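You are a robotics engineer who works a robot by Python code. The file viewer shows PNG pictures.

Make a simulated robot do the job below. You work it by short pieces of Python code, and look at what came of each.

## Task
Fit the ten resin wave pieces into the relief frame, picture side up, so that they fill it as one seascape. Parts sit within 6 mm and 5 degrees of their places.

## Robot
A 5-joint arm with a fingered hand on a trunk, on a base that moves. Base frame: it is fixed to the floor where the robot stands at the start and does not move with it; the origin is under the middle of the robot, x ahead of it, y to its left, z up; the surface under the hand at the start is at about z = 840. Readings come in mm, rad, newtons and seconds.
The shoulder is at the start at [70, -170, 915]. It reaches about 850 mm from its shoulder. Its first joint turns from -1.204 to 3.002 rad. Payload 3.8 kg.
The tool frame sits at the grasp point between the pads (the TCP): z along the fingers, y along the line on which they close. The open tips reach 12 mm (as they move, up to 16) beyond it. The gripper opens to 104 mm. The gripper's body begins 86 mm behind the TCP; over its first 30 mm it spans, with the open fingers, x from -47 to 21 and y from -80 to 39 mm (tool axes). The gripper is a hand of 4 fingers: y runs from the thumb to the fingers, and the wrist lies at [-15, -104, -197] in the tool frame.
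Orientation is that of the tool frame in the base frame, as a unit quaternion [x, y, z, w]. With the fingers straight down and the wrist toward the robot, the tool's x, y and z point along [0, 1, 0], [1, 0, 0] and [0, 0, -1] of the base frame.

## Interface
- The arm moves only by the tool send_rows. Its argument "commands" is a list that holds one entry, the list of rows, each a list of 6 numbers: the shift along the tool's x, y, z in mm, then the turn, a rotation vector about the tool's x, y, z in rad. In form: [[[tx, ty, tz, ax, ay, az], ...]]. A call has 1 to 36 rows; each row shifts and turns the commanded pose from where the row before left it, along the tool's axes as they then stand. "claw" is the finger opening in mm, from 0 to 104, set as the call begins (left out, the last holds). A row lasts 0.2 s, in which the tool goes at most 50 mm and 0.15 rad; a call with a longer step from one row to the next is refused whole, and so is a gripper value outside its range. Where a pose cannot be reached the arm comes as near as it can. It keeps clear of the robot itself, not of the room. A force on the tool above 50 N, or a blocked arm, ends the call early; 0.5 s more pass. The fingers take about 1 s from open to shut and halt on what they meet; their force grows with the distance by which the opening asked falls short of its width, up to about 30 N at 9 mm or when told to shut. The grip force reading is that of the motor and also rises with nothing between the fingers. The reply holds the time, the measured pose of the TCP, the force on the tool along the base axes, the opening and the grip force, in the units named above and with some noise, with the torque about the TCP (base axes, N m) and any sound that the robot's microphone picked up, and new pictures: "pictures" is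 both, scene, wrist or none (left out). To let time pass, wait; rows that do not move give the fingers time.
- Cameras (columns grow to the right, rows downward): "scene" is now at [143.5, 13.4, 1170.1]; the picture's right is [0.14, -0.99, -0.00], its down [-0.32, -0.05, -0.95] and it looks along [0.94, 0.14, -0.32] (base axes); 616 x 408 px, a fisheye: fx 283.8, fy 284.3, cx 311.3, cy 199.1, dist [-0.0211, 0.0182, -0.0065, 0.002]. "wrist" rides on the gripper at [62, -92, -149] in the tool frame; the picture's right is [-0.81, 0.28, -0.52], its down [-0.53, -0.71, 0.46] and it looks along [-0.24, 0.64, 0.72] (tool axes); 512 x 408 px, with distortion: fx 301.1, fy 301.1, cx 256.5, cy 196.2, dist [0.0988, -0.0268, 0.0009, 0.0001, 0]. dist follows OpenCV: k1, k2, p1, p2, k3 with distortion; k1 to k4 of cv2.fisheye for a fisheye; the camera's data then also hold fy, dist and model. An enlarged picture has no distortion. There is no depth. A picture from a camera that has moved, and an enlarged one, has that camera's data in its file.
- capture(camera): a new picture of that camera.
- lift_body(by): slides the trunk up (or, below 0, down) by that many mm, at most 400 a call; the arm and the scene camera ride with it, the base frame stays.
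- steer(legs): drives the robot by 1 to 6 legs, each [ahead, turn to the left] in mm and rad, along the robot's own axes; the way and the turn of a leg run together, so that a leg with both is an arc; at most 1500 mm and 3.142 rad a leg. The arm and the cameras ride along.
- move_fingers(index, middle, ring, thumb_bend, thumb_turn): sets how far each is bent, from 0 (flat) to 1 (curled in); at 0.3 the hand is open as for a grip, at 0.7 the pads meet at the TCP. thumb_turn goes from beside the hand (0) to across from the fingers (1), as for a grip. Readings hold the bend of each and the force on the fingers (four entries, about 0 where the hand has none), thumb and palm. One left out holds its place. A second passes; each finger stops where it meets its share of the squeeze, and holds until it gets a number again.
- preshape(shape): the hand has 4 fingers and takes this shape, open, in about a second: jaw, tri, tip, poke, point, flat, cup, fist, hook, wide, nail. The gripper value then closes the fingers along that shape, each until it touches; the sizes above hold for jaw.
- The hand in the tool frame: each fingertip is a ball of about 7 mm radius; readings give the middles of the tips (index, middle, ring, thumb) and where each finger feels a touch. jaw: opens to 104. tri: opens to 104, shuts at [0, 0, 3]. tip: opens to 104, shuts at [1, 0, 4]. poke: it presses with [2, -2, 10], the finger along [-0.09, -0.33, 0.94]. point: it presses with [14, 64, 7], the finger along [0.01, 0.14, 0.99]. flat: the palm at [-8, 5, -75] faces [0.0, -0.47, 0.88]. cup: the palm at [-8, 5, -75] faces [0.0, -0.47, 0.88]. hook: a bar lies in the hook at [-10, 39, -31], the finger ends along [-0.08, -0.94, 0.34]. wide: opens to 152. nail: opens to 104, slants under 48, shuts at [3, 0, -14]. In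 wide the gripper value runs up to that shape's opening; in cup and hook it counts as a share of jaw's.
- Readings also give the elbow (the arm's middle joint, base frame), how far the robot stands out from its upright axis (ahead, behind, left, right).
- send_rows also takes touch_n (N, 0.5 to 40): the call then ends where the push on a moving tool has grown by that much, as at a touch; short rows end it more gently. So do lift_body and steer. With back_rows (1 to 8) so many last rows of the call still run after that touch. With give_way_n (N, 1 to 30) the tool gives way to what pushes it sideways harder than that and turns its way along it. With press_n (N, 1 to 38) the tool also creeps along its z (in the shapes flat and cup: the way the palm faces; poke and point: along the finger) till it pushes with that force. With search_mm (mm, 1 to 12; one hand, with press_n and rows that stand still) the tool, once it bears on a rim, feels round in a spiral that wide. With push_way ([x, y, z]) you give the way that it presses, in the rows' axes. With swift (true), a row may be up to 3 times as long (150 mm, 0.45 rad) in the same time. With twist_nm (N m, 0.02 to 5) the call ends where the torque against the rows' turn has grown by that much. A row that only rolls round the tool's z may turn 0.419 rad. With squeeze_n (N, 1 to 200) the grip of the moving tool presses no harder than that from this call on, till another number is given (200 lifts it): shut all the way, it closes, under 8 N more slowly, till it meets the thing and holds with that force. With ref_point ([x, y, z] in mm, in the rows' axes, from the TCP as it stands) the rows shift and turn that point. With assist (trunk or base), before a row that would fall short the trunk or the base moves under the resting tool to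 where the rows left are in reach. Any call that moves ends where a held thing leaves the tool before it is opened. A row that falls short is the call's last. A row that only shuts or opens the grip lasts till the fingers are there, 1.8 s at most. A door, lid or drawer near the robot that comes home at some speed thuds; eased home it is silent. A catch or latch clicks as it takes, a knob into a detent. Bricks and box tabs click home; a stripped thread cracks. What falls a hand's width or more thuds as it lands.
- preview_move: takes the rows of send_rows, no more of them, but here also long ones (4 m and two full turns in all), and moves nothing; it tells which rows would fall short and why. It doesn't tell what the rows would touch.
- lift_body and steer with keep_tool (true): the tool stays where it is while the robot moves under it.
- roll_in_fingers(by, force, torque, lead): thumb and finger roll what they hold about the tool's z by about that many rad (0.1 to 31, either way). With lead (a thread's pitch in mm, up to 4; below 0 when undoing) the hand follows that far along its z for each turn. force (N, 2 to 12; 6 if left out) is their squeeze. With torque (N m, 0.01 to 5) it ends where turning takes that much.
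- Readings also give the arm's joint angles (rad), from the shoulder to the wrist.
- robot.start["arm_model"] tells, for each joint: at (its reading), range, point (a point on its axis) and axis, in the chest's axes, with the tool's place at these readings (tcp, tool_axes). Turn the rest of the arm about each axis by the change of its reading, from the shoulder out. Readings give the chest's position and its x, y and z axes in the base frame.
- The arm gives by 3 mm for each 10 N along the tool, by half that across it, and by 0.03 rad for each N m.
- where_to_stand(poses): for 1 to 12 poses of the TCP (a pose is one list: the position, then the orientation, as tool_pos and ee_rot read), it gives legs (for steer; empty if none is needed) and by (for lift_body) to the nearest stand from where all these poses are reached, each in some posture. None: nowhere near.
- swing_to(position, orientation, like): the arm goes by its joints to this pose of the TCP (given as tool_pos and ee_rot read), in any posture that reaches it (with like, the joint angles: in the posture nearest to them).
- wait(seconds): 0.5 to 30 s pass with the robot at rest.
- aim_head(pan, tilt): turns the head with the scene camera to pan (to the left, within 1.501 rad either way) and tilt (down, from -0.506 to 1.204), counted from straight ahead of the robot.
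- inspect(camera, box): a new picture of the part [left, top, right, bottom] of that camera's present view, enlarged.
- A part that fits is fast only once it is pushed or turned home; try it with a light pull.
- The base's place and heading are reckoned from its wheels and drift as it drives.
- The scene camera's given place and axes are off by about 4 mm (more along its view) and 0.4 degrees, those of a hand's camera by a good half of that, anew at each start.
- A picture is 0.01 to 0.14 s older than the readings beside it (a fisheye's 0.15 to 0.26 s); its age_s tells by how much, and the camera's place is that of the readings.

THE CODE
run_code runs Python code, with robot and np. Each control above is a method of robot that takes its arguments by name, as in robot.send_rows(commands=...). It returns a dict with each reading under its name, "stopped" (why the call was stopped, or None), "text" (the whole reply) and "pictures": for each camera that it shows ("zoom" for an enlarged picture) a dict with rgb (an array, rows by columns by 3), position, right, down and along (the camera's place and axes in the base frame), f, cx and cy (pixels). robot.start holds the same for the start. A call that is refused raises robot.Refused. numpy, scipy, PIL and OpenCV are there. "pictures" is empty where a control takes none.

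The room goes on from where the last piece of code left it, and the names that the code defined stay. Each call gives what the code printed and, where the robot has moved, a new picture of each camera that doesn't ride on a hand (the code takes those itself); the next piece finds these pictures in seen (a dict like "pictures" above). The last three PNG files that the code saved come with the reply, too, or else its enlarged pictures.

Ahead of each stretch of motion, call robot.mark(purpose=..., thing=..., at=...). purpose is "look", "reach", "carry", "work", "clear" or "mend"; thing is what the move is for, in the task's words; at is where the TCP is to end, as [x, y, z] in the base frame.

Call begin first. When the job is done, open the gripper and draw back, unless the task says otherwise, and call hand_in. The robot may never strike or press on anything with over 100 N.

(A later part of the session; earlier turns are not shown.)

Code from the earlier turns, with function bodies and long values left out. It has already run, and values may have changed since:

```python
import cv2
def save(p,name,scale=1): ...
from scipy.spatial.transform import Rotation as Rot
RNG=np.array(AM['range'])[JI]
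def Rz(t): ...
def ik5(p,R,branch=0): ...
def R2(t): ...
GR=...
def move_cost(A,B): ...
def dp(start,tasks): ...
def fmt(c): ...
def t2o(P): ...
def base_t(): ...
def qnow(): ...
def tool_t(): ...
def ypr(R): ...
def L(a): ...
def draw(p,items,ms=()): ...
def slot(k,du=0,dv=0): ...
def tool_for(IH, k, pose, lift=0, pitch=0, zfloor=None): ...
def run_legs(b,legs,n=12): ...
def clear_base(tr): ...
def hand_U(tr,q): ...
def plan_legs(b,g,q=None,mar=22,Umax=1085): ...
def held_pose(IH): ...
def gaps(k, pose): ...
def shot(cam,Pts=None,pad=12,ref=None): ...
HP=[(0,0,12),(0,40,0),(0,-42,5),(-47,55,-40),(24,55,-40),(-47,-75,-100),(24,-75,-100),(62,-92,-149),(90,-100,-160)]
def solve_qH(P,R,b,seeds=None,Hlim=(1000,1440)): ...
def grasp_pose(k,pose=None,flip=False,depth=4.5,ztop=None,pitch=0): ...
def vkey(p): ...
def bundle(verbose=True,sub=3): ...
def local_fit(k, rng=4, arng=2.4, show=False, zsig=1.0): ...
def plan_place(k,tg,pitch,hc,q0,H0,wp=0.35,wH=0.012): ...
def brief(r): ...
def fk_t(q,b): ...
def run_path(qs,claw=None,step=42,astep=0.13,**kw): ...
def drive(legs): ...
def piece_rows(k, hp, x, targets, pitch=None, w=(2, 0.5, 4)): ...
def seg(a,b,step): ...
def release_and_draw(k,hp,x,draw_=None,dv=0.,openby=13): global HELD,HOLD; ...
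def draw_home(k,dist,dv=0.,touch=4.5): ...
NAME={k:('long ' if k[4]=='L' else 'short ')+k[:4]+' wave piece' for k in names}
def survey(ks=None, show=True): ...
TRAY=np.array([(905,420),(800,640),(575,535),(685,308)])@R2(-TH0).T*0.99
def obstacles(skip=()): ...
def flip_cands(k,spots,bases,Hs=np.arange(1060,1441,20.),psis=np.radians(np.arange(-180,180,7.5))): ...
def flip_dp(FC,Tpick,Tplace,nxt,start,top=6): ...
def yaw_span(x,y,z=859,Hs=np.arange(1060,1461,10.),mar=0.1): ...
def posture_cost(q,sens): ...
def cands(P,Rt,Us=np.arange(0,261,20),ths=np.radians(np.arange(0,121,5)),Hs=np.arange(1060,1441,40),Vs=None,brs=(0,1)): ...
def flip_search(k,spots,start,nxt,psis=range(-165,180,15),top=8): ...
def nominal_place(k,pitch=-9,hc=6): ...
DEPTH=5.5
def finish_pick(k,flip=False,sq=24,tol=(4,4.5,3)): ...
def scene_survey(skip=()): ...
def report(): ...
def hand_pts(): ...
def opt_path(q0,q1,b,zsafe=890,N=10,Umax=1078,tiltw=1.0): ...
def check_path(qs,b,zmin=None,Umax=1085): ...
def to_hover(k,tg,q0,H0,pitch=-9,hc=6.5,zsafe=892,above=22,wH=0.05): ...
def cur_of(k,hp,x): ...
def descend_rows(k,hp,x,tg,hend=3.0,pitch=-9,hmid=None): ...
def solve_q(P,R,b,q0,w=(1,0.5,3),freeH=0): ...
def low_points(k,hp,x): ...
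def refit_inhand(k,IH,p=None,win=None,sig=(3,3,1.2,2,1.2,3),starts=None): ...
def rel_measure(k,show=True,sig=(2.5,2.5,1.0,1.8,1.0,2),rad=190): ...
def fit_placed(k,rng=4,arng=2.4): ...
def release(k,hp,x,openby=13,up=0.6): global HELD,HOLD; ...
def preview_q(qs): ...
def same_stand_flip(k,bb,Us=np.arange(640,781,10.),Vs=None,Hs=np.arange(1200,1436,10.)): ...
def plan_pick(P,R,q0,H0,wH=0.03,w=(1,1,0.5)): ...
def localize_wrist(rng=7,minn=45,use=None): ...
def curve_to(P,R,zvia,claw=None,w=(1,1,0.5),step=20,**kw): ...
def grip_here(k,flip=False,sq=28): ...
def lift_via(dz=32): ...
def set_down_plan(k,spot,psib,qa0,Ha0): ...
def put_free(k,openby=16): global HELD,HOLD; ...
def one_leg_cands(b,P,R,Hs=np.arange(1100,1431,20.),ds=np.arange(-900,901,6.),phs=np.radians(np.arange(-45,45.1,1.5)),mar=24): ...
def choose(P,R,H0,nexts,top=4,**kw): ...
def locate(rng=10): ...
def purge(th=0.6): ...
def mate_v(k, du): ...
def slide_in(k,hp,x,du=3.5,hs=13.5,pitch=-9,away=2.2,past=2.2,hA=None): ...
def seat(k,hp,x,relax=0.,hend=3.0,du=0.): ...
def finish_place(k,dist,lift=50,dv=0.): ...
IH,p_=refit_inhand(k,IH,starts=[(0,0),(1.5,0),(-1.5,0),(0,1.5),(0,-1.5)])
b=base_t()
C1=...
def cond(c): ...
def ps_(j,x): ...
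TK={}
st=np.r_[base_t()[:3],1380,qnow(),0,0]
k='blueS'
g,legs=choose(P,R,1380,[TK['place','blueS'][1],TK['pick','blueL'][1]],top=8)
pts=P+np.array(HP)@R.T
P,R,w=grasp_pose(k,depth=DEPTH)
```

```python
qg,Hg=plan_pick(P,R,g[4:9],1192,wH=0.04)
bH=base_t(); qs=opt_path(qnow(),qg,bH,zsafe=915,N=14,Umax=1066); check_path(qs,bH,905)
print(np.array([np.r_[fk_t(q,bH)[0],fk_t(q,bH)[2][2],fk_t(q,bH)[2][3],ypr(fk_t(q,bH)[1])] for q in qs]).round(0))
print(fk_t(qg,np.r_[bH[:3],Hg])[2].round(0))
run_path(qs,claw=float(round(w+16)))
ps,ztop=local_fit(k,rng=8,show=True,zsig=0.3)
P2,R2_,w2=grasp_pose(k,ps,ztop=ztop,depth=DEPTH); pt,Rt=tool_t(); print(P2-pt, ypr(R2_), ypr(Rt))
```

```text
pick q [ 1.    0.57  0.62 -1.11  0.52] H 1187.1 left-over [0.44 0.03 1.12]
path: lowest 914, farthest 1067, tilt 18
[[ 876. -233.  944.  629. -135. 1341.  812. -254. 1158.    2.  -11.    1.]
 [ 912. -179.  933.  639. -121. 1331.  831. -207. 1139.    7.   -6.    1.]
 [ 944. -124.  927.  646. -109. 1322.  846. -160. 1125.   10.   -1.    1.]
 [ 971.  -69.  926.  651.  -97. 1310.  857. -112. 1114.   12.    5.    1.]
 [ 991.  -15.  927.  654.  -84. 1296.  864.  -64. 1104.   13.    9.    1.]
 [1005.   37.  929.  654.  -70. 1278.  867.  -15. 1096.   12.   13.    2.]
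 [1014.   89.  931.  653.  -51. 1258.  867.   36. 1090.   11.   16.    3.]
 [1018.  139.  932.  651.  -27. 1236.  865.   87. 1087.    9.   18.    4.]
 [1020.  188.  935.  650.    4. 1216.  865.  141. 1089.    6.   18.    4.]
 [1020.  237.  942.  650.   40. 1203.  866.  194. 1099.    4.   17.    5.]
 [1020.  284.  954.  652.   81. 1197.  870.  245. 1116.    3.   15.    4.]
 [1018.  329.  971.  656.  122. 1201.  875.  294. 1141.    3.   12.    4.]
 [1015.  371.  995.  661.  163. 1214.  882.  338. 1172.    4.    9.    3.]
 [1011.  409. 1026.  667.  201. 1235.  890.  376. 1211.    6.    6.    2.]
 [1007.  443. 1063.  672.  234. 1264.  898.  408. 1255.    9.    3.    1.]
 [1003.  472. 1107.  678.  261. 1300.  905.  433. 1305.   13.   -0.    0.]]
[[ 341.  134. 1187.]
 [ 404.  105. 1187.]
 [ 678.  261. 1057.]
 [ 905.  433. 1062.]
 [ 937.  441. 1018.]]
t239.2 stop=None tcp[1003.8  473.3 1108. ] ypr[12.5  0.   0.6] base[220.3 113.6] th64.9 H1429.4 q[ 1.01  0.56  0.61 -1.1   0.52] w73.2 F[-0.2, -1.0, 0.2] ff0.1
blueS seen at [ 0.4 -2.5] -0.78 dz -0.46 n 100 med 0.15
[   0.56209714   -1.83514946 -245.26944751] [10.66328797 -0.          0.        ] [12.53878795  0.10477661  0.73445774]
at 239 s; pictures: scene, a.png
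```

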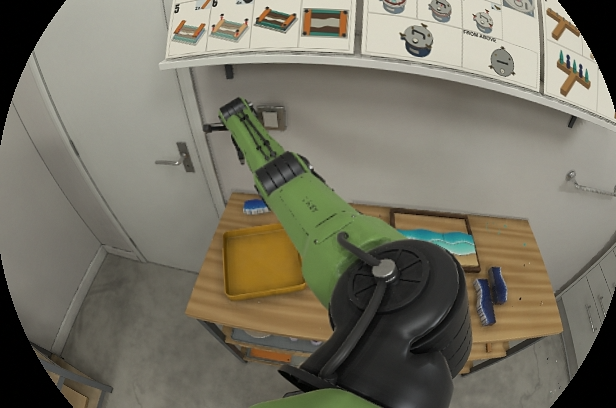

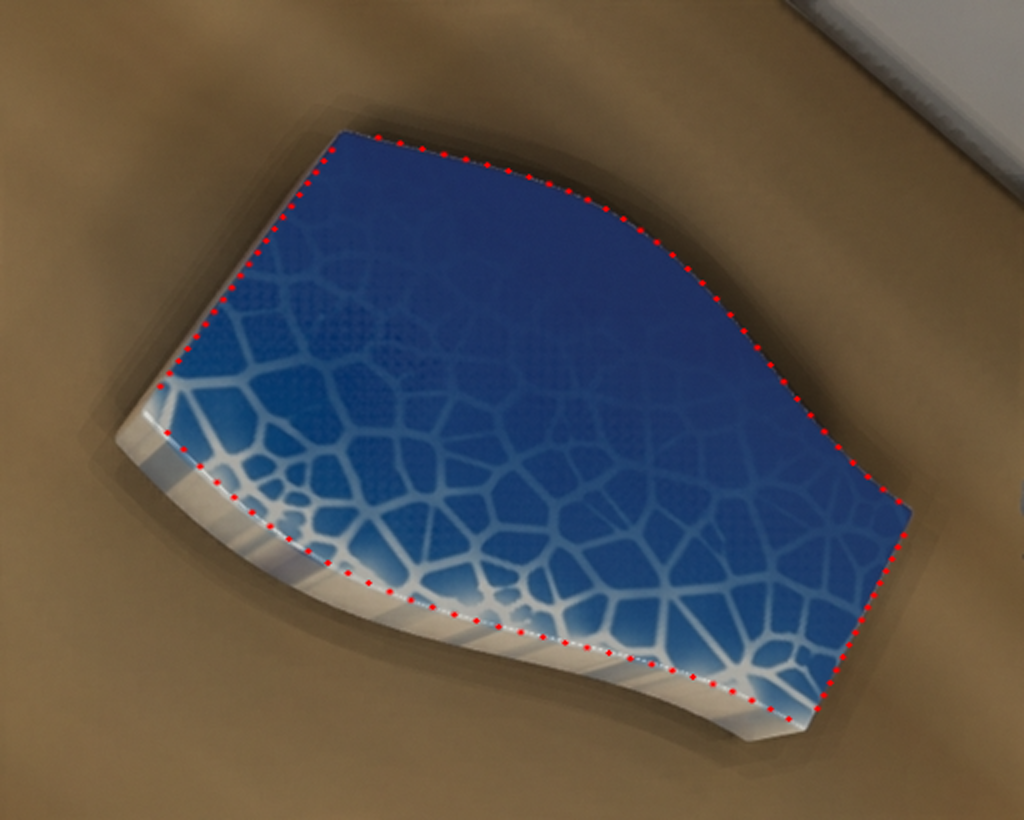

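```python
r=finish_pick('blueS',sq=28)
```

```text
blueS seen at [ 0.9 -2.8] -0.68 dz -1.93 n 100 med 0.11
offset along -2.3 across 0.5 yaw -1.8 down 246.7 tilt [0.1 0.7]
t243.0 stop=None tcp[1003.4  473.1  863.6] ypr[12.5  0.2  0.9] base[219.2 112.8] th64.9 H1184.1 q[ 1.01  0.56  0.6  -1.1   0.52] w73.2 F[-0.3, -0.4, 0.5] ff0.1
blueS seen at [ 0.3 -1. ] -0.5 dz 0.05 n 41 med 0.05
left [-0.2 -2.   1.3]
t244.9 stop=None tcp[1003.3  474.1  862.1] ypr[12.5  0.1  0.8] base[219.8 112.9] th64.9 H1184.1 q[ 1.01  0.56  0.6  -1.09  0.52] w43.0 F[0.3, -0.7, -0.1] ff24.3
[12.2, 13.0, 0.0, 0.1, 24.8, 0.0] [[8.5, 26.8, 3.8], [-8.8, 26.5, 4.0], None, [-0.1, -28.3, 3.0]]
blueS seen at [ 0.5 -1.9] -1.37 dz -0.05 n 42 med 0.06
in hand [-8.8 -2.1 -5.1] -6.5
at 245 s; pictures: scene, a.png
```

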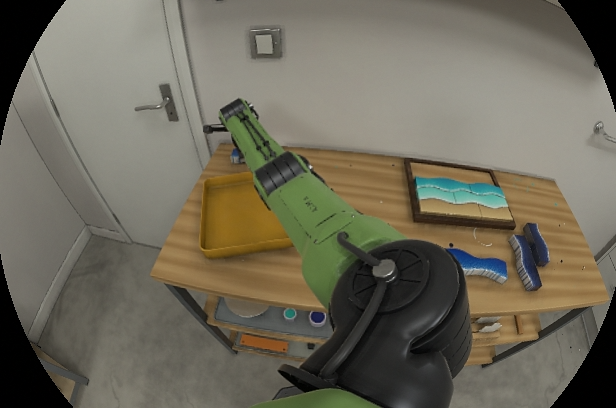

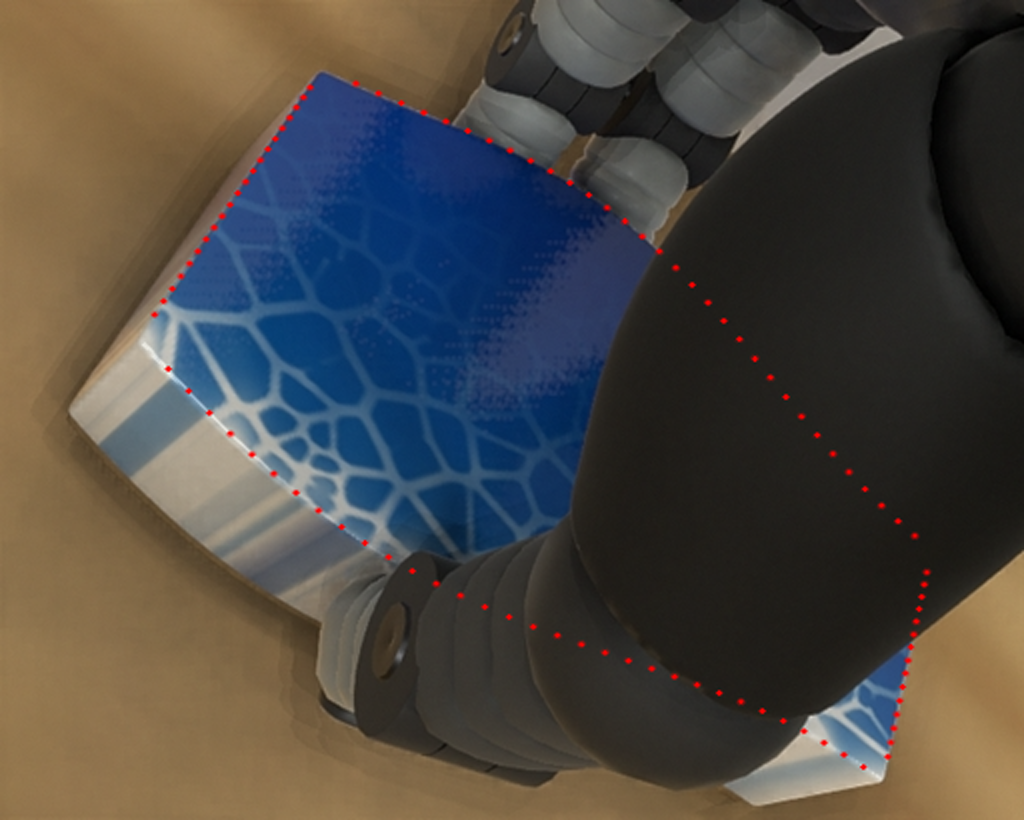

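```python
IH2,p_=refit_inhand(k,IH,sig=(3,3,2.5,1.0,1.0,3),starts=[(0,0),(0,1.5),(0,-1.5)]); print(IH2[1].round(1), Rot.from_matrix(held_pose(IH2)[0]).as_euler('ZYX',degrees=True).round(1))
save(cv2.resize(draw(p_,[(k,held_pose(IH2))]),None,fx=2,fy=2,interpolation=cv2.INTER_CUBIC),'a.png')
```

```text
in hand change [-0.06  0.04  0.03 -0.02  0.75  0.14] sd [0.28 0.2  0.34 0.58 0.49 0.36] score 39 [(34, 0.1), (8, 0.06)]
[-8.7 -2.1 -5.1] [ 6.2  0.8 -0. ]
at 245 s; pictures: a.png
```

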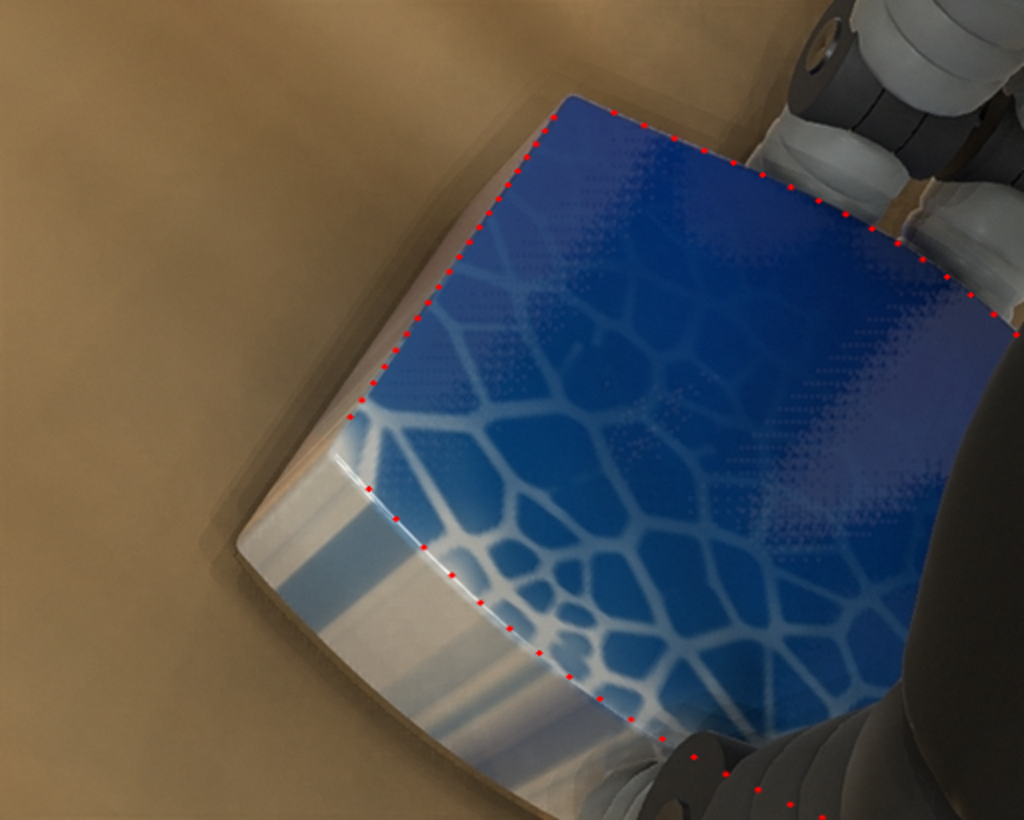

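```python
IH=IH2; tg=slot(k,4.0,-1.3); print(gaps(k,tg))
robot.mark(purpose='carry',thing=NAME[k],at=L(t2o(tool_for(IH,k,tg,8,-13)[0])))
r=brief(robot.lift_body(by=72.0))
IH,p_=refit_inhand(k,IH,starts=[(0,0),(1.5,0),(-1.5,0),(0,1.5),(0,-1.5)]); print(IH[1].round(1))
Pp,Rp=tool_for(IH,k,tg,8,-13); print(Pp,ypr(Rp))
g,legs=choose(Pp,Rp,1200,[TK['pick','blueL'][1],TK['place','blueL'][1]],top=8)
b=base_t()
C1=one_leg_cands(b,Pp,Rp,ds=np.arange(-600,200,6.),phs=np.radians(np.arange(-100,60,1.5))); print(len(C1))
if len(C1):
    c1=np.abs(C1[:,11])/200+np.abs(C1[:,12])*3+np.abs(C1[:,3]-1200)/100+np.abs(C1[:,4:9]-qnow()).max(1)+C1[:,9]
    Cn=TK['pick','blueL'][1]; M=move_cost(C1,Cn)+Cn[:,9]; t=M.min(1)
    for i in np.argsort(c1+t)[:6]: print(f'{c1[i]:.1f}+{t[i]:.1f}',fmt(C1[i]),C1[i,11:].round(3),'->',fmt(Cn[M[i].argmin()]))
save(shot('wrist'),'a.png')
```

```text
{'left': 2.1, 'tealL': (3.1, 3.4)}
t246.3 stop=None tcp[1003.8  473.   931.2] ypr[12.5 -0.1  0.8] base[220.  113.3] th64.9 H1254.4 q[ 1.01  0.56  0.6  -1.1   0.52] w42.9 F[0.4, 0.0, -0.9] ff22.8
in hand change [-0.29 -0.18 -0.49  1.39  0.3   0.34] sd [0.31 0.2  0.37 0.63 0.5  0.39] score 38 [(34, 0.08), (8, 0.1)]
[-8.9 -2.5 -4.6]
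[978.59265573 -91.53275126 884.61686939] [  6.18468472 -11.94843381   0.62176674]
8.1+6.1 U220 V-84 th15 H1180 q[ 1.11  0.07  0.72 -1.39  0.1 ] cost0.0 sens0.00 [nan nan]
8.0+6.3 U220 V-120 th20 H1220 q[ 1.04  0.11  0.71 -1.32  0.16] cost0.0 sens-0.00 [nan nan]
8.0+6.5 U220 V-120 th20 H1180 q[ 1.07  0.12  0.79 -1.43  0.16] cost0.0 sens0.00 [nan nan]
7.9+6.8 U220 V-158 th25 H1220 q[ 1.02  0.16  0.76 -1.35  0.22] cost0.0 sens-0.00 [nan nan]
8.7+6.0 U240 V-85 th15 H1180 q[ 1.01  0.07  0.92 -1.5   0.11] cost0.0 sens0.00 [nan nan]
7.8+7.0 U220 V-196 th30 H1220 q[ 1.    0.2   0.78 -1.37  0.28] cost0.0 sens-0.00 [nan nan]
7.7+7.2 U220 V-235 th35 H1220 q[ 1.    0.24  0.78 -1.37  0.33] cost0.0 sens-0.00 [nan nan]
8.7+6.2 U240 V-85 th15 H1220 q[ 0.98  0.07  0.86 -1.4   0.11] cost0.0 sens-0.00 [nan nan]
Traceback (most recent call last):
  File "code151", line 6, in <module>
    g,legs=choose(Pp,Rp,1200,[TK['pick','blueL'][1],TK['place','blueL'][1]],top=8)
           ~~~~~~^^^^^^^^^^^^^^^^^^^^^^^^^^^^^^^^^^^^^^^^^^^^^^^^^^^^^^^^^^^^^^^^^
  File "code94", line 29, in choose
    tr=run_legs(b,legs); print('legs',legs,'base clear',round(clear_base(tr)),'hand U',round(hand_U(tr,qnow()))); return g,legs
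  File "code35", line 4, in run_legs
    for d,ph in legs:
                ^^^^
TypeError: 'NoneType' object is not iterable
at 246 s; pictures: scene, 965_zoom.png, 966_zoom.png
```

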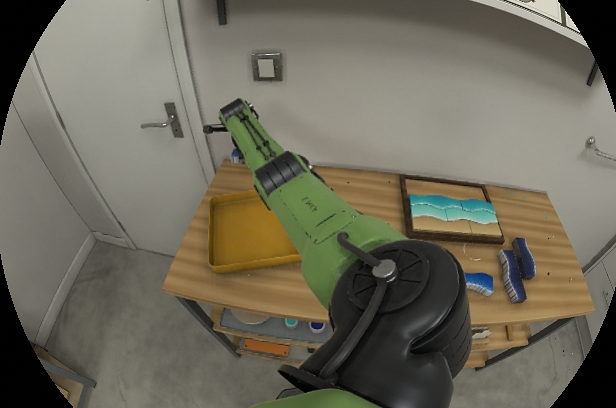

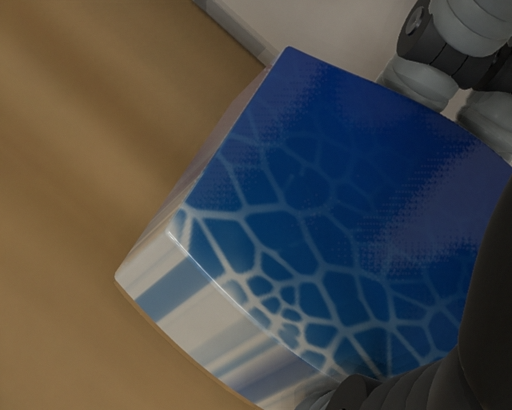

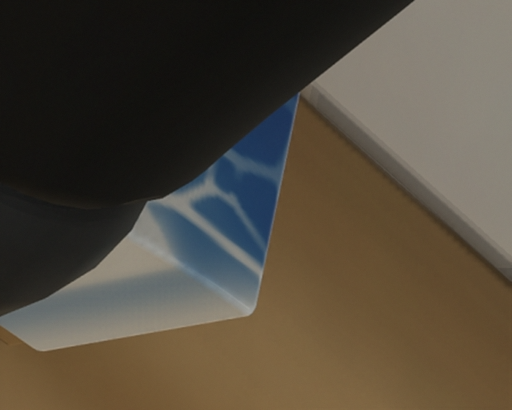

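```python
Cpl=cands(Pp,Rp,Us=np.arange(160,261,10),Hs=np.arange(1100,1341,20))
st=np.r_[base_t()[:3],1200,qnow(),0,0]
tasks=[('place blueS',Cpl),TK['pick','blueL'],TK['place','blueL'],TK['pick','navyS'],TK['place','navyS'],TK['pick','navyL'],TK['place','navyL']]
path,c=dp(st,tasks); print(round(c,1))
for t,p in zip(tasks,path): print('   ',t[0],fmt(p))
PL,RL,wL=grasp_pose('blueL',depth=DEPTH)
# which placing stands also reach the long blue piece without any base move?
out=[]
for c_ in Cpl[np.argsort(Cpl[:,9])[:500]]:
    for q,H,e in solve_qH(PL,RL,c_[:3],Hlim=(1000,1440)):
        out.append((float(posture_cost(q,0.))+c_[9]+abs(H-c_[3])/100+move_cost(st[None],c_[None])[0,0],c_,q,H,e))
out.sort(key=lambda a:a[0])
for a in out[:10]: print(round(a[0],1),fmt(a[1]),'| pick',a[2].round(2),round(a[3]),a[4].round(1))
save(np.zeros((8,8,3),np.uint8),'a.png')
```

```text
32.9
    place blueS U220 V-312 th45 H1220 q[ 1.02  0.33  0.7  -1.34  0.43] cost0.0 sens-0.01
    pick blueL U40 V-503 th70 H1220 q[ 0.37  0.63  1.59 -1.75  1.15] cost0.1 sens-0.05
    place blueL U200 V-402 th35 H1220 q[ 1.    0.26  0.76 -1.31  0.33] cost0.0 sens-0.00
    pick navyS U200 V-403 th40 H1260 q[-0.94  1.89  1.81  0.25  1.2 ] cost2.5 sens-0.52
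    place navyS U240 V-374 th35 H1260 q[ 0.93  0.3   0.76 -1.25  0.39] cost0.0 sens-0.01
    pick navyL U60 V-498 th65 H1420 q[ 0.47  0.49  0.75 -1.77  2.37] cost0.2 sens-0.08
    place navyL U260 V-299 th45 H1340 q[ 0.8   0.38  0.69 -1.11  0.58] cost0.1 sens-0.04
9.2 U240 V-17 th5 H1200 q[ 1.09 -0.02  0.69 -1.34  0.  ] cost0.1 sens0.00 | pick [-0.2   0.17  2.18 -1.34  0.28] 1313 [-0. -0. -0.]
9.5 U240 V-17 th5 H1180 q[ 1.11 -0.02  0.72 -1.39  0.  ] cost0.0 sens-0.00 | pick [-0.2   0.17  2.18 -1.35  0.28] 1313 [-0. -0. -0.]
9.6 U250 V-16 th5 H1240 q[ 1.01 -0.02  0.71 -1.29 -0.  ] cost0.0 sens0.00 | pick [-0.24  0.17  2.19 -1.32  0.28] 1318 [0. 0. 0.]
9.6 U240 V-17 th5 H1220 q[ 1.08 -0.02  0.64 -1.28  0.  ] cost0.5 sens0.00 | pick [-0.2   0.17  2.18 -1.35  0.28] 1313 [-0. -0. -0.]
9.6 U250 V-15 th5 H1220 q[ 1.02 -0.02  0.76 -1.35 -0.  ] cost0.0 sens0.00 | pick [-0.24  0.17  2.19 -1.32  0.28] 1318 [0. 0. 0.]
9.6 U250 V-15 th5 H1200 q[ 1.04 -0.02  0.8  -1.4  -0.  ] cost0.0 sens0.00 | pick [-0.24  0.17  2.19 -1.32  0.28] 1319 [0. 0. 0.]
9.8 U240 V-17 th5 H1160 q[ 1.13 -0.02  0.75 -1.44  0.  ] cost0.0 sens-0.00 | pick [-0.2   0.17  2.18 -1.35  0.27] 1313 [-0. -0. -0.]
10.0 U230 V-19 th5 H1160 q[ 1.19 -0.02  0.62 -1.37  0.  ] cost0.6 sens-0.00 | pick [-0.16  0.16  2.17 -1.38  0.27] 1304 [-0. -0. -0.]
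10.0 U250 V-15 th5 H1180 q[ 1.05 -0.02  0.84 -1.45  0.  ] cost0.0 sens-0.00 | pick [-0.24  0.17  2.19 -1.32  0.28] 1319 [0. 0. 0.]
10.0 U250 V-16 th5 H1260 q[ 1.01 -0.02  0.64 -1.22 -0.  ] cost0.4 sens0.00 | pick [-0.23  0.17  2.19 -1.33  0.28] 1317 [0. 0. 0.]
at 246 s; pictures: a.png
```

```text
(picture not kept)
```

```python
def spin_cands(xy,P,R,ths=np.radians(np.arange(-20,110,0.5)),Hs=np.arange(1100,1441,10.)):
    out=[]; E=[];Q=[];OK=[]
    for br in (0,1):
        E=[];Q=[];OK=[]
        for th in ths:
            p=np.c_[np.tile(R2(-th)@(P[:2]-xy),(len(Hs),1)),P[2]-Hs]; q,e,ok=ik5(p,Rz(-th)@R,br)
            ok=ok&(np.minimum(q-RNG[:,0],RNG[:,1]-q).min(-1)>0.1)&(q[...,2]>0.48)&(q[...,1]<1.9); E.append(e);Q.append(q);OK.append(ok)
        E,Q,OK=map(np.array,(E,Q,OK))
        for i,h in zip(*np.where(OK[:-1]&OK[1:]&(E[:-1]*E[1:]<=0)&(np.abs(E[:-1]-E[1:])<0.3))):
            q=Q[i,h]; th=ths[i]+(ths[1]-ths[0])*E[i,h]/(E[i,h]-E[i+1,h]); out.append(np.r_[xy,th,Hs[h],q,posture_cost(q,0.)+np.clip(0.7-q[2],0,None)*8,0])
    return np.array(out).reshape(-1,11)
TP={('place','blueS'):(Pp,Rp)}
for j in ('blueL','navyS','navyL'): TP['pick',j]=grasp_pose(j,depth=DEPTH)[:2]; TP['place',j]=nominal_place(j)
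for xy in ((225,-300),(225,-350),(225,-400)):
    print(xy)
    for key,(P_,R_) in TP.items():
        C=spin_cands(np.array(xy,float),P_,R_)
        if len(C):
            o=np.argsort(C[:,9]+np.abs(C[:,3]-1260)/300); print('  ',key,len(C),fmt(C[o[0]]),'th range',np.degrees(C[:,2]).min().round(),np.degrees(C[:,2]).max().round())
        else: print('  ',key,'none')
```

```text
(225, -300)
   ('place', 'blueS') 21 U225 V-300 th43 H1240 q[ 0.99  0.3   0.71 -1.31  0.43] cost0.0 sens0.00 th range 43.0 45.0
   ('pick', 'blueL') 10 U225 V-300 th82 H1350 q[-0.87  0.88  2.22 -1.54  2.17] cost0.0 sens0.00 th range 69.0 89.0
   ('place', 'blueL') 25 U225 V-300 th21 H1260 q[ 0.91  0.12  0.84 -1.27  0.19] cost0.0 sens0.00 th range 21.0 22.0
   ('pick', 'navyS') 3 U225 V-300 th32 H1280 q[-1.02  1.89  1.74  0.38  1.04] cost3.8 sens0.00 th range 32.0 35.0
   ('place', 'navyS') 17 U225 V-300 th26 H1190 q[ 1.09  0.23  0.71 -1.33  0.25] cost0.0 sens0.00 th range 26.0 27.0
   ('pick', 'navyL') none
   ('place', 'navyL') 20 U225 V-300 th44 H1230 q[ 1.    0.41  0.7  -1.29  0.48] cost0.0 sens0.00 th range 44.0 46.0
(225, -350)
   ('place', 'blueS') 18 U225 V-350 th50 H1200 q[ 1.05  0.37  0.71 -1.39  0.47] cost0.0 sens0.00 th range 50.0 51.0
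   ('pick', 'blueL') 17 U225 V-350 th79 H1330 q[-0.59  0.75  2.22 -1.71  1.89] cost0.0 sens0.00 th range 73.0 105.0
   ('place', 'blueL') 26 U225 V-350 th28 H1260 q[ 0.88  0.17  0.88 -1.29  0.27] cost0.0 sens0.00 th range 28.0 30.0
   ('pick', 'navyS') 3 U225 V-350 th36 H1280 q[-0.99  1.86  1.81  0.28  1.08] cost3.1 sens0.00 th range 36.0 39.0
   ('place', 'navyS') 19 U225 V-350 th32 H1220 q[ 1.04  0.29  0.7  -1.28  0.33] cost0.0 sens0.00 th range 32.0 33.0
   ('pick', 'navyL') none
   ('place', 'navyL') 18 U225 V-350 th51 H1200 q[ 1.03  0.48  0.7  -1.36  0.53] cost0.0 sens0.00 th range 51.0 53.0
(225, -400)
   ('place', 'blueS') 14 U225 V-400 th58 H1140 q[ 1.14  0.48  0.71 -1.49  0.5 ] cost0.0 sens0.00 th range 57.0 59.0
   ('pick', 'blueL') 16 U225 V-400 th84 H1350 q[-0.51  0.7   2.1  -1.7   1.89] cost0.0 sens0.00 th range 78.0 98.0
   ('place', 'blueL') 27 U225 V-400 th35 H1260 q[ 0.87  0.23  0.89 -1.31  0.36] cost0.0 sens0.00 th range 34.0 37.0
   ('pick', 'navyS') 5 U225 V-400 th73 H1440 q[-1.04  1.01  1.33  0.43  0.78] cost2.0 sens0.00 th range 40.0 73.0
   ('place', 'navyS') 19 U225 V-400 th39 H1220 q[ 1.02  0.34  0.71 -1.3   0.4 ] cost0.0 sens0.00 th range 39.0 40.0
   ('pick', 'navyL') none
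   ('place', 'navyL') 15 U225 V-400 th58 H1150 q[ 1.1   0.57  0.7  -1.45  0.56] cost0.0 sens0.00 th range 58.0 60.0
at 246 s; pictures: none, as the robot has not moved
```

```python
xy=np.array([222.,-330.]); C=spin_cands(xy,Pp,Rp); g=C[np.abs(C[:,3]-1200).argmin()]; print(fmt(g))
b=base_t(); qp=g[4:9]
qs=opt_path(qnow(),qp,b,zsafe=900,N=4,Umax=1072); check_path(qs,b,895)
print(np.array([np.r_[fk_t(q,b)[0],ypr(fk_t(q,b)[1])] for q in qs]).round(0))
legs=plan_legs(b,g,qp); tr=run_legs(b,legs); print(legs,clear_base(tr),hand_U(tr,qp))
print(np.array([fk_t(qp,np.r_[t_[:3],b[3]])[0] for t_ in tr[::max(1,len(tr)//12)]]).round(0))
```

```text
U222 V-330 th47 H1200 q[ 1.04  0.35  0.73 -1.39  0.45] cost0.0 sens0.00
path: lowest 908, farthest 1062, tilt 12
[[1003.  473.  932.   13.   -0.    1.]
 [ 978.  495.  932.   15.   -3.    1.]
 [ 951.  516.  933.   17.   -5.    1.]
 [ 924.  536.  934.   19.   -7.    1.]
 [ 895.  556.  936.   22.  -10.    1.]
 [ 866.  574.  939.   24.  -12.    1.]]
[[0.0, 0.4422], [-443.3, 0.0], [0.0, -0.751]] 28.80495531015572 1036.9072480925538
[[866. 574. 939.]
 [811. 642. 939.]
 [749. 704. 939.]
 [681. 759. 939.]
 [607. 806. 939.]
 [607. 695. 939.]
 [608. 584. 939.]
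 [608. 473. 939.]
 [609. 362. 939.]
 [731. 278. 939.]
 [836. 172. 939.]
 [919.  49. 939.]
 [977. -88. 939.]]
at 246 s; pictures: none, as the robot has not moved
```

```python
run_path(qs)
legs=plan_legs(base_t(),g,qnow()); print(legs)
drive(legs); locate()
for H0 in (1180,1200,1220): plan_place(k,tg,-13,8,g[4:9],H0,wH=0.05)
```

```text
t248.6 stop=None tcp[864.7 574.1 938.7] ypr[ 24.  -11.9   0.9] base[219.6 113.3] th64.9 H1254.4 q[ 1.03  0.35  0.74 -1.4   0.46] w42.9 F[0.8, 0.0, -1.7] ff22.5
[[0.0, 0.4431], [-443.3, 0.0], [0.0, -0.752]]
t255.3 stop=None tcp[981.7 -99.6 940. ] ypr[  6.1 -12.    0.9] base[ 227.3 -339. ] th47.1 H1254.8 q[ 1.03  0.35  0.74 -1.4   0.46] w42.8 F[-0.2, -0.5, -0.8] ff22.8
expected [ 222. -330.] 47.2 settled by [ 0.1 -0.3]
  wrist tealL [-2.9 -5.6] -0.08 (55, 0.12) 
corr [-2.9 -5.6] -0.08 err [0.]
base [ 230.3 -333.8] 47.15 clear 59
place q [ 1.04  0.35  0.81 -1.48  0.45] H 1180.3 left-over [0.04 0.4  0.  ]
place q [ 1.02  0.34  0.78 -1.43  0.46] H 1200.0 left-over [0.03 0.31 0.  ]
place q [ 1.01  0.34  0.74 -1.37  0.47] H 1219.7 left-over [0.04 0.42 0.  ]
at 255 s; pictures: scene, a.png
```

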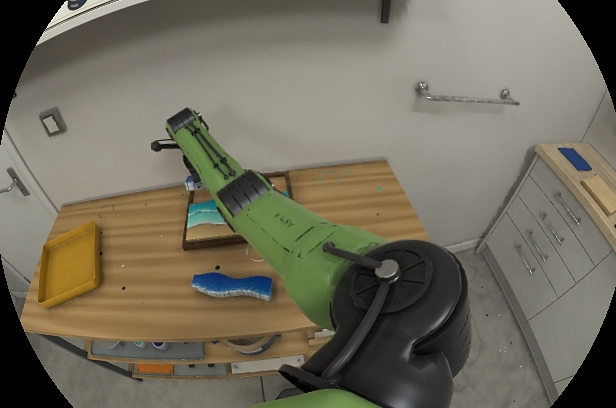

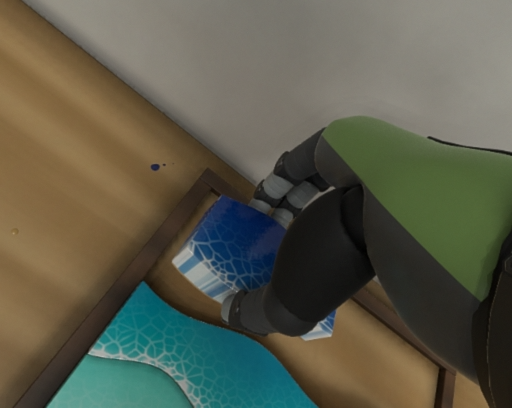

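```python
scene_survey(); bundle(False); print(base_t())
x,hp=rel_measure(k,rad=230)
plan_place(k,tg,-13,8,qnow(),base_t()[3],wH=5); plan_place(k,tg,-13,8,qnow(),base_t()[3]-32,wH=5)
```

```text
[ 230.04005367 -333.15065805    0.82183447 1254.8       ]
in hand change [ 0.12 -0.09  0.24 -0.02  0.05 -0.11] sd [0.31 0.19 0.36 0.61 0.5  0.38] score 38 [(34, 0.11), (8, 0.08)]
surroundings offset [ 0.13 -1.86 -0.02 -1.36] sd [0.09 0.17 0.08 0.53] [('frame', 34, 0.37), ('frame', 18, 0.26), ('tealL', 44, 0.23), ('tealL', 9, 0.29)]
piece [ 977.33 -101.6    -0.15] height 63.7 pitch -13.2 roll 0.1 {'left': 3.1, 'tealL': (8.1, 9.1)}
place q [ 1.01  0.33  0.61 -1.25  0.47] H 1254.8 left-over [0.11 0.99 0.01]
place q [ 1.    0.34  0.74 -1.36  0.47] H 1222.8 left-over [0.03 0.26 0.  ]
at 255 s; pictures: a.png
```

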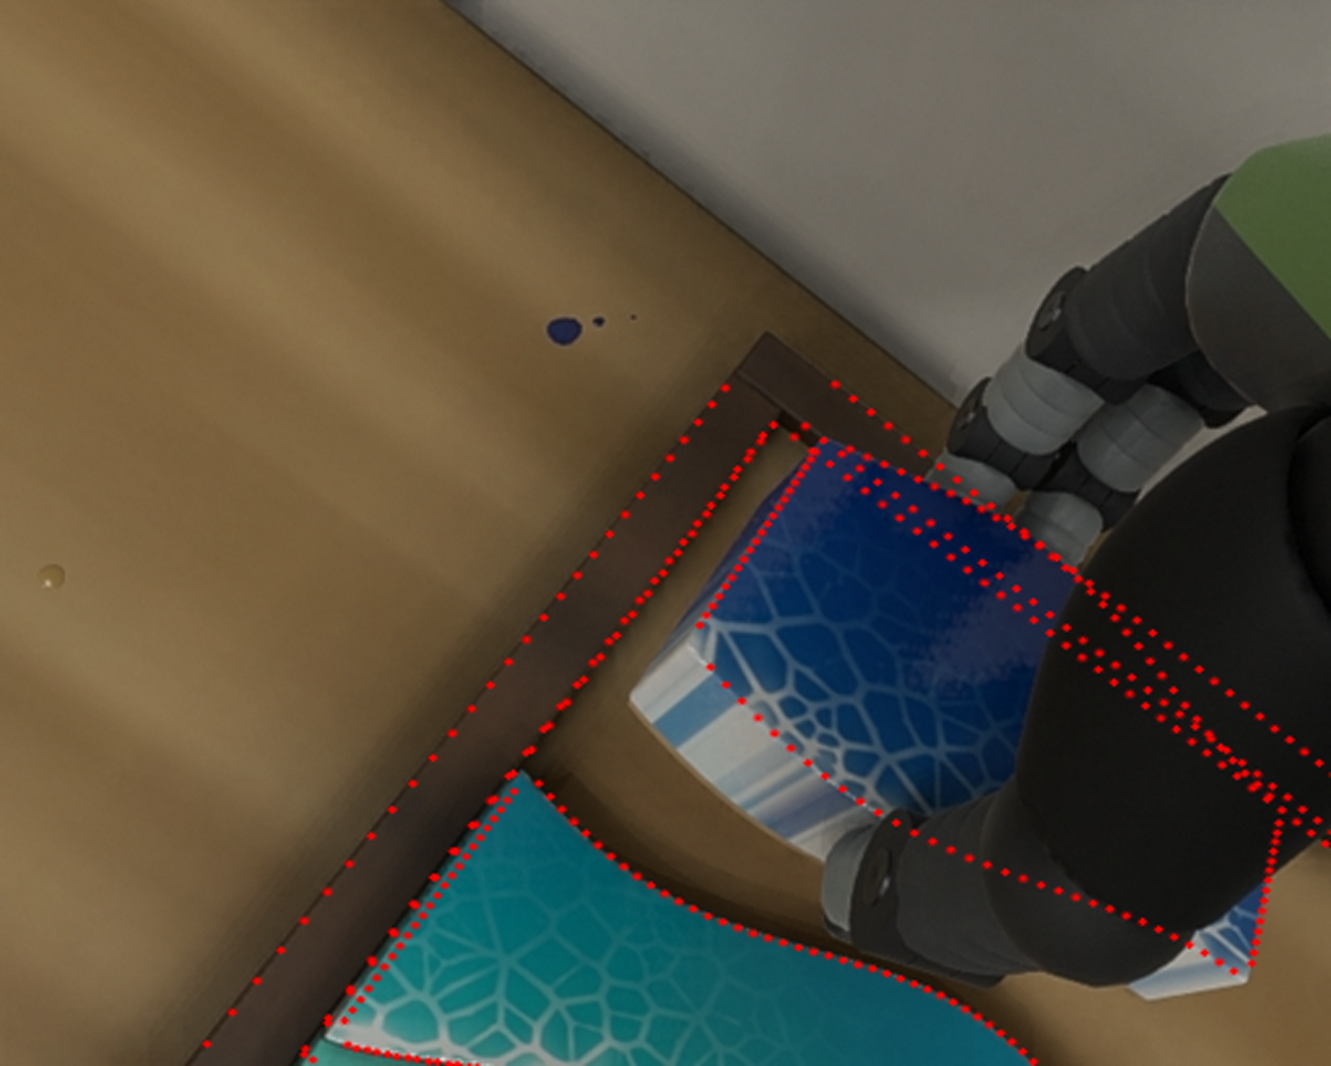

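```python
tg=slot(k,4.0,-1.0)
cur=cur_of(k,hp,x); rows=piece_rows(k,hp,x,seg(cur,np.r_[tg,25],8),pitch=-13)
pv=robot.preview_move(commands=[rows]); assert 'would fall short' not in pv
r=brief(robot.send_rows(commands=[rows])); x,hp=rel_measure(k,rad=230); low_points(k,hp,x)
```

```text
left-over turn [0.04 0.18 0.  ]
t256.7 stop=None tcp[977.9 -91.8 900.3] ypr[  6.1 -12.1   1. ] base[ 230.1 -333.3] th47.1 H1254.8 q[ 0.98  0.33  0.71 -1.32  0.48] w42.8 F[0.5, 0.2, -0.7] ff22.8
in hand change [ 0.06  0.03 -0.05 -0.04  0.22 -0.07] sd [0.3  0.19 0.36 0.6  0.48 0.38] score 40 [(34, 0.04), (8, 0.07)]
surroundings offset [ 0.36 -1.17 -0.22 -0.41] sd [0.1  0.17 0.1  0.49] [('frame', 26, 0.05), ('tealL', 18, 0.08), ('tealL', 15, 0.09)]
piece [ 969.84 -100.06   -0.04] height 24.3 pitch -13.4 roll 0.2 {'left': 1.6, 'tealL': (1.0, 1.0)}
   far-left h 20.2 gap right 299.1 left 1.7 far 52.2
   far-right h 20.4 gap right 199.9 left 100.9 far 55.0
   near-right h 27.7 gap right 200.1 left 100.7 far 85.4
   near-left h 30.0 gap right 299.3 left 1.5 far 93.0
   lowest h 17.8 gap right 257.0 left 43.8 far 42.7
at 257 s; pictures: scene, a.png
```

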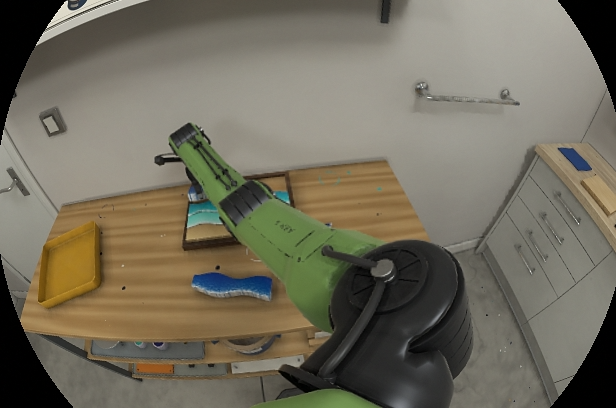

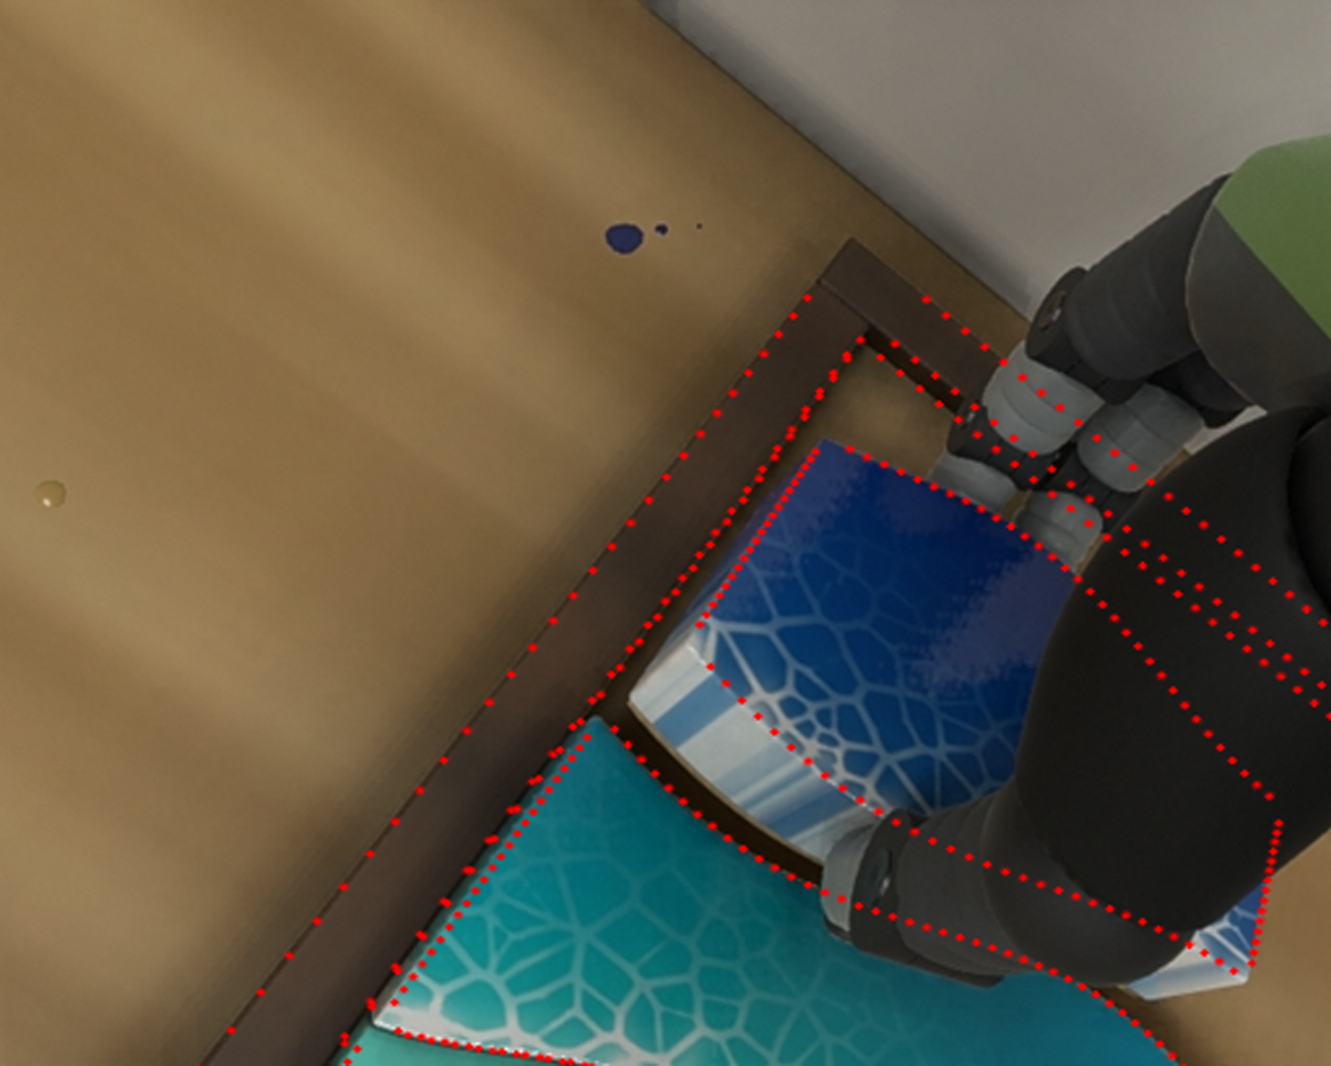

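```python
tg=slot(k,3.8,-1.1)
cur=cur_of(k,hp,x); A=np.r_[tg,19]; rows=piece_rows(k,hp,x,seg(cur,A,2.7)+seg(A,np.r_[tg,12],3.5)+seg(np.r_[tg,12],np.r_[tg,5],1.5),pitch=-13)
r=brief(robot.send_rows(commands=[rows],touch_n=3)); x,hp=rel_measure(k,rad=230); low_points(k,hp,x)
```

```text
left-over turn [0.28 1.08 0.03]
t259.7 stop=stopped in row 10: the force on the tool changed by as much as was asked; the commanded pose now lies on the row's line, as far along as the tool got tcp[981.3 -93.7 881.5] ypr[  6.2 -13.    1. ] base[ 230.6 -333.6] th47.1 H1255.0 q[ 1.02  0.33  0.57 -1.23  0.47] w43.0 F[-0.8, -0.9, 0.1] ff22.7
in hand change [-0.37 -0.01  0.34 -0.52 -0.15  2.  ] sd [0.31 0.19 0.38 0.62 0.5  0.38] score 37 [(33, 0.07), (7, 0.03)]
surroundings offset [ 0.59 -0.84 -0.1  -0.51] sd [0.08 0.19 0.09 0.41] [('frame', 22, 0.16), ('tealL', 29, 0.1), ('tealL', 16, 0.07)]
piece [ 973.07 -101.07    2.18] height 7.3 pitch -14.2 roll 0.2 {'left': 2.0, 'tealL': (3.0, 6.4)}
   far-left h 2.9 gap right 298.8 left 2.0 far 51.0
   far-right h 3.3 gap right 199.6 left 101.2 far 49.7
   near-right h 10.9 gap right 198.5 left 102.3 far 80.0
   near-left h 13.2 gap right 297.3 left 3.5 far 91.6
   lowest h 0.4 gap right 257.1 left 43.7 far 39.8
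at 260 s; pictures: scene, a.png
```

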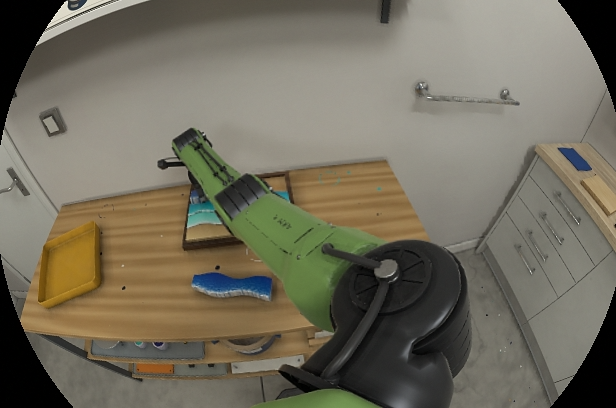

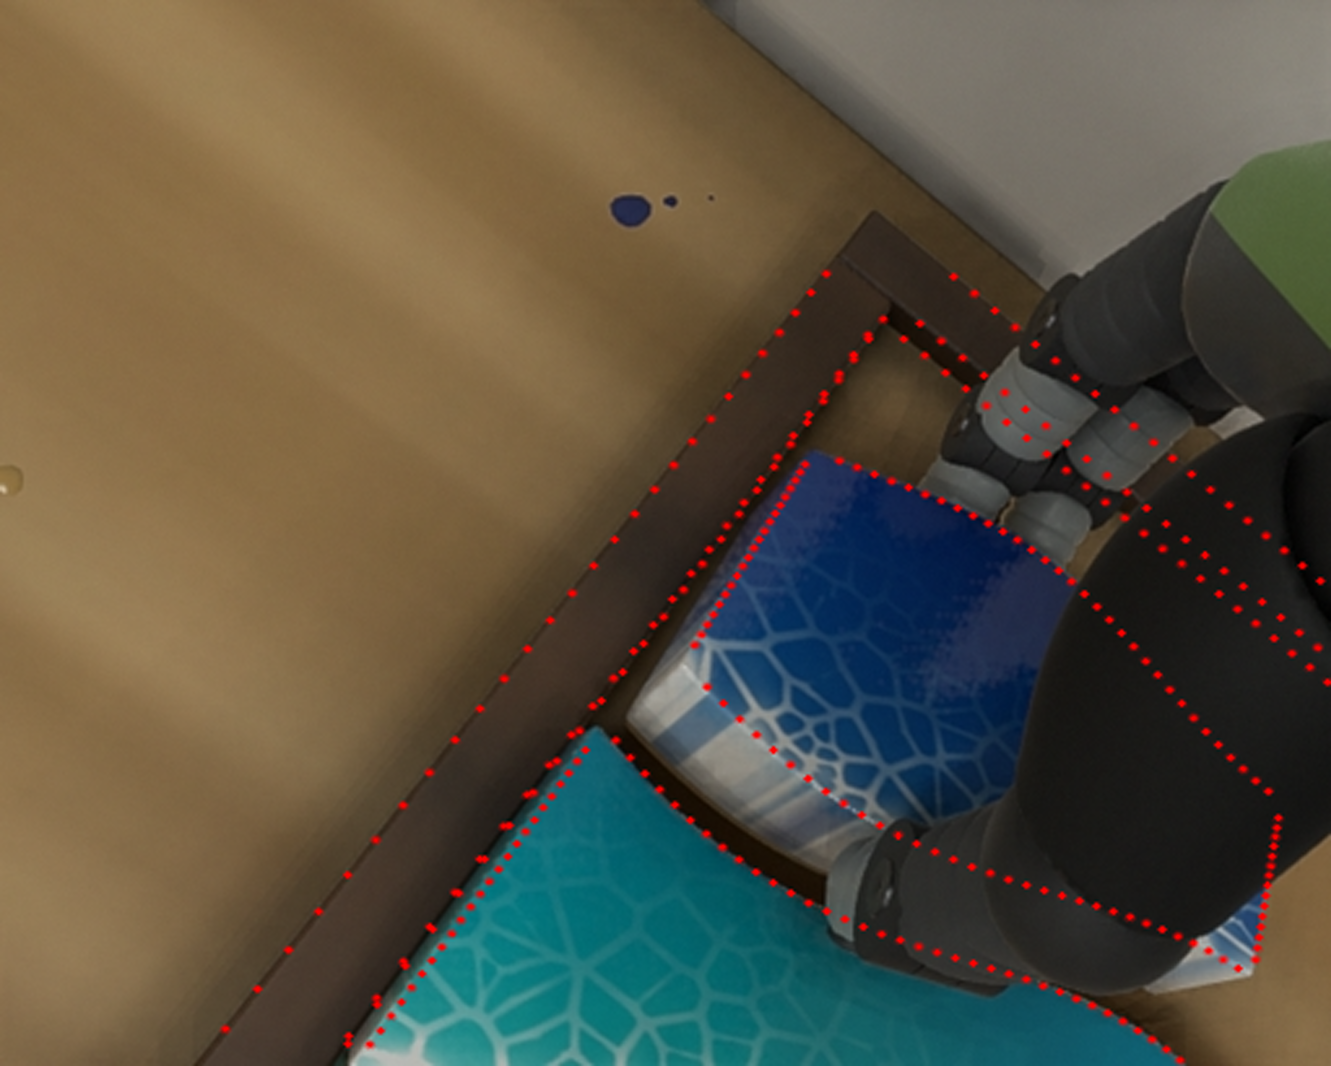

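```python
release(k,hp,x)
```

```text
t261.1 stop=None tcp[979.4 -93.5 881.2] ypr[  6.3 -12.7   1. ] base[ 230.7 -333.5] th47.1 H1255.0 q[ 1.01  0.33  0.59 -1.24  0.47] w56.5 F[0.2, -0.1, 0.4] ff0.0
blueS [ 8.9 -2.3] 0.17 (18, 0.18) {'left': 3.1, 'tealL': (7.7, 8.4)} 
  6dof [ 0.06  1.11 -0.41 -2.16  1.45 -0.81] sd [0.49 1.08 1.26 1.82 2.4  0.61]
tips [[1012.4, -80.5, 870.3], [1014.2, -98.1, 869.6], [944.1, -98.3, 886.6]] top 882.2
at 261 s; pictures: scene, a.png
```

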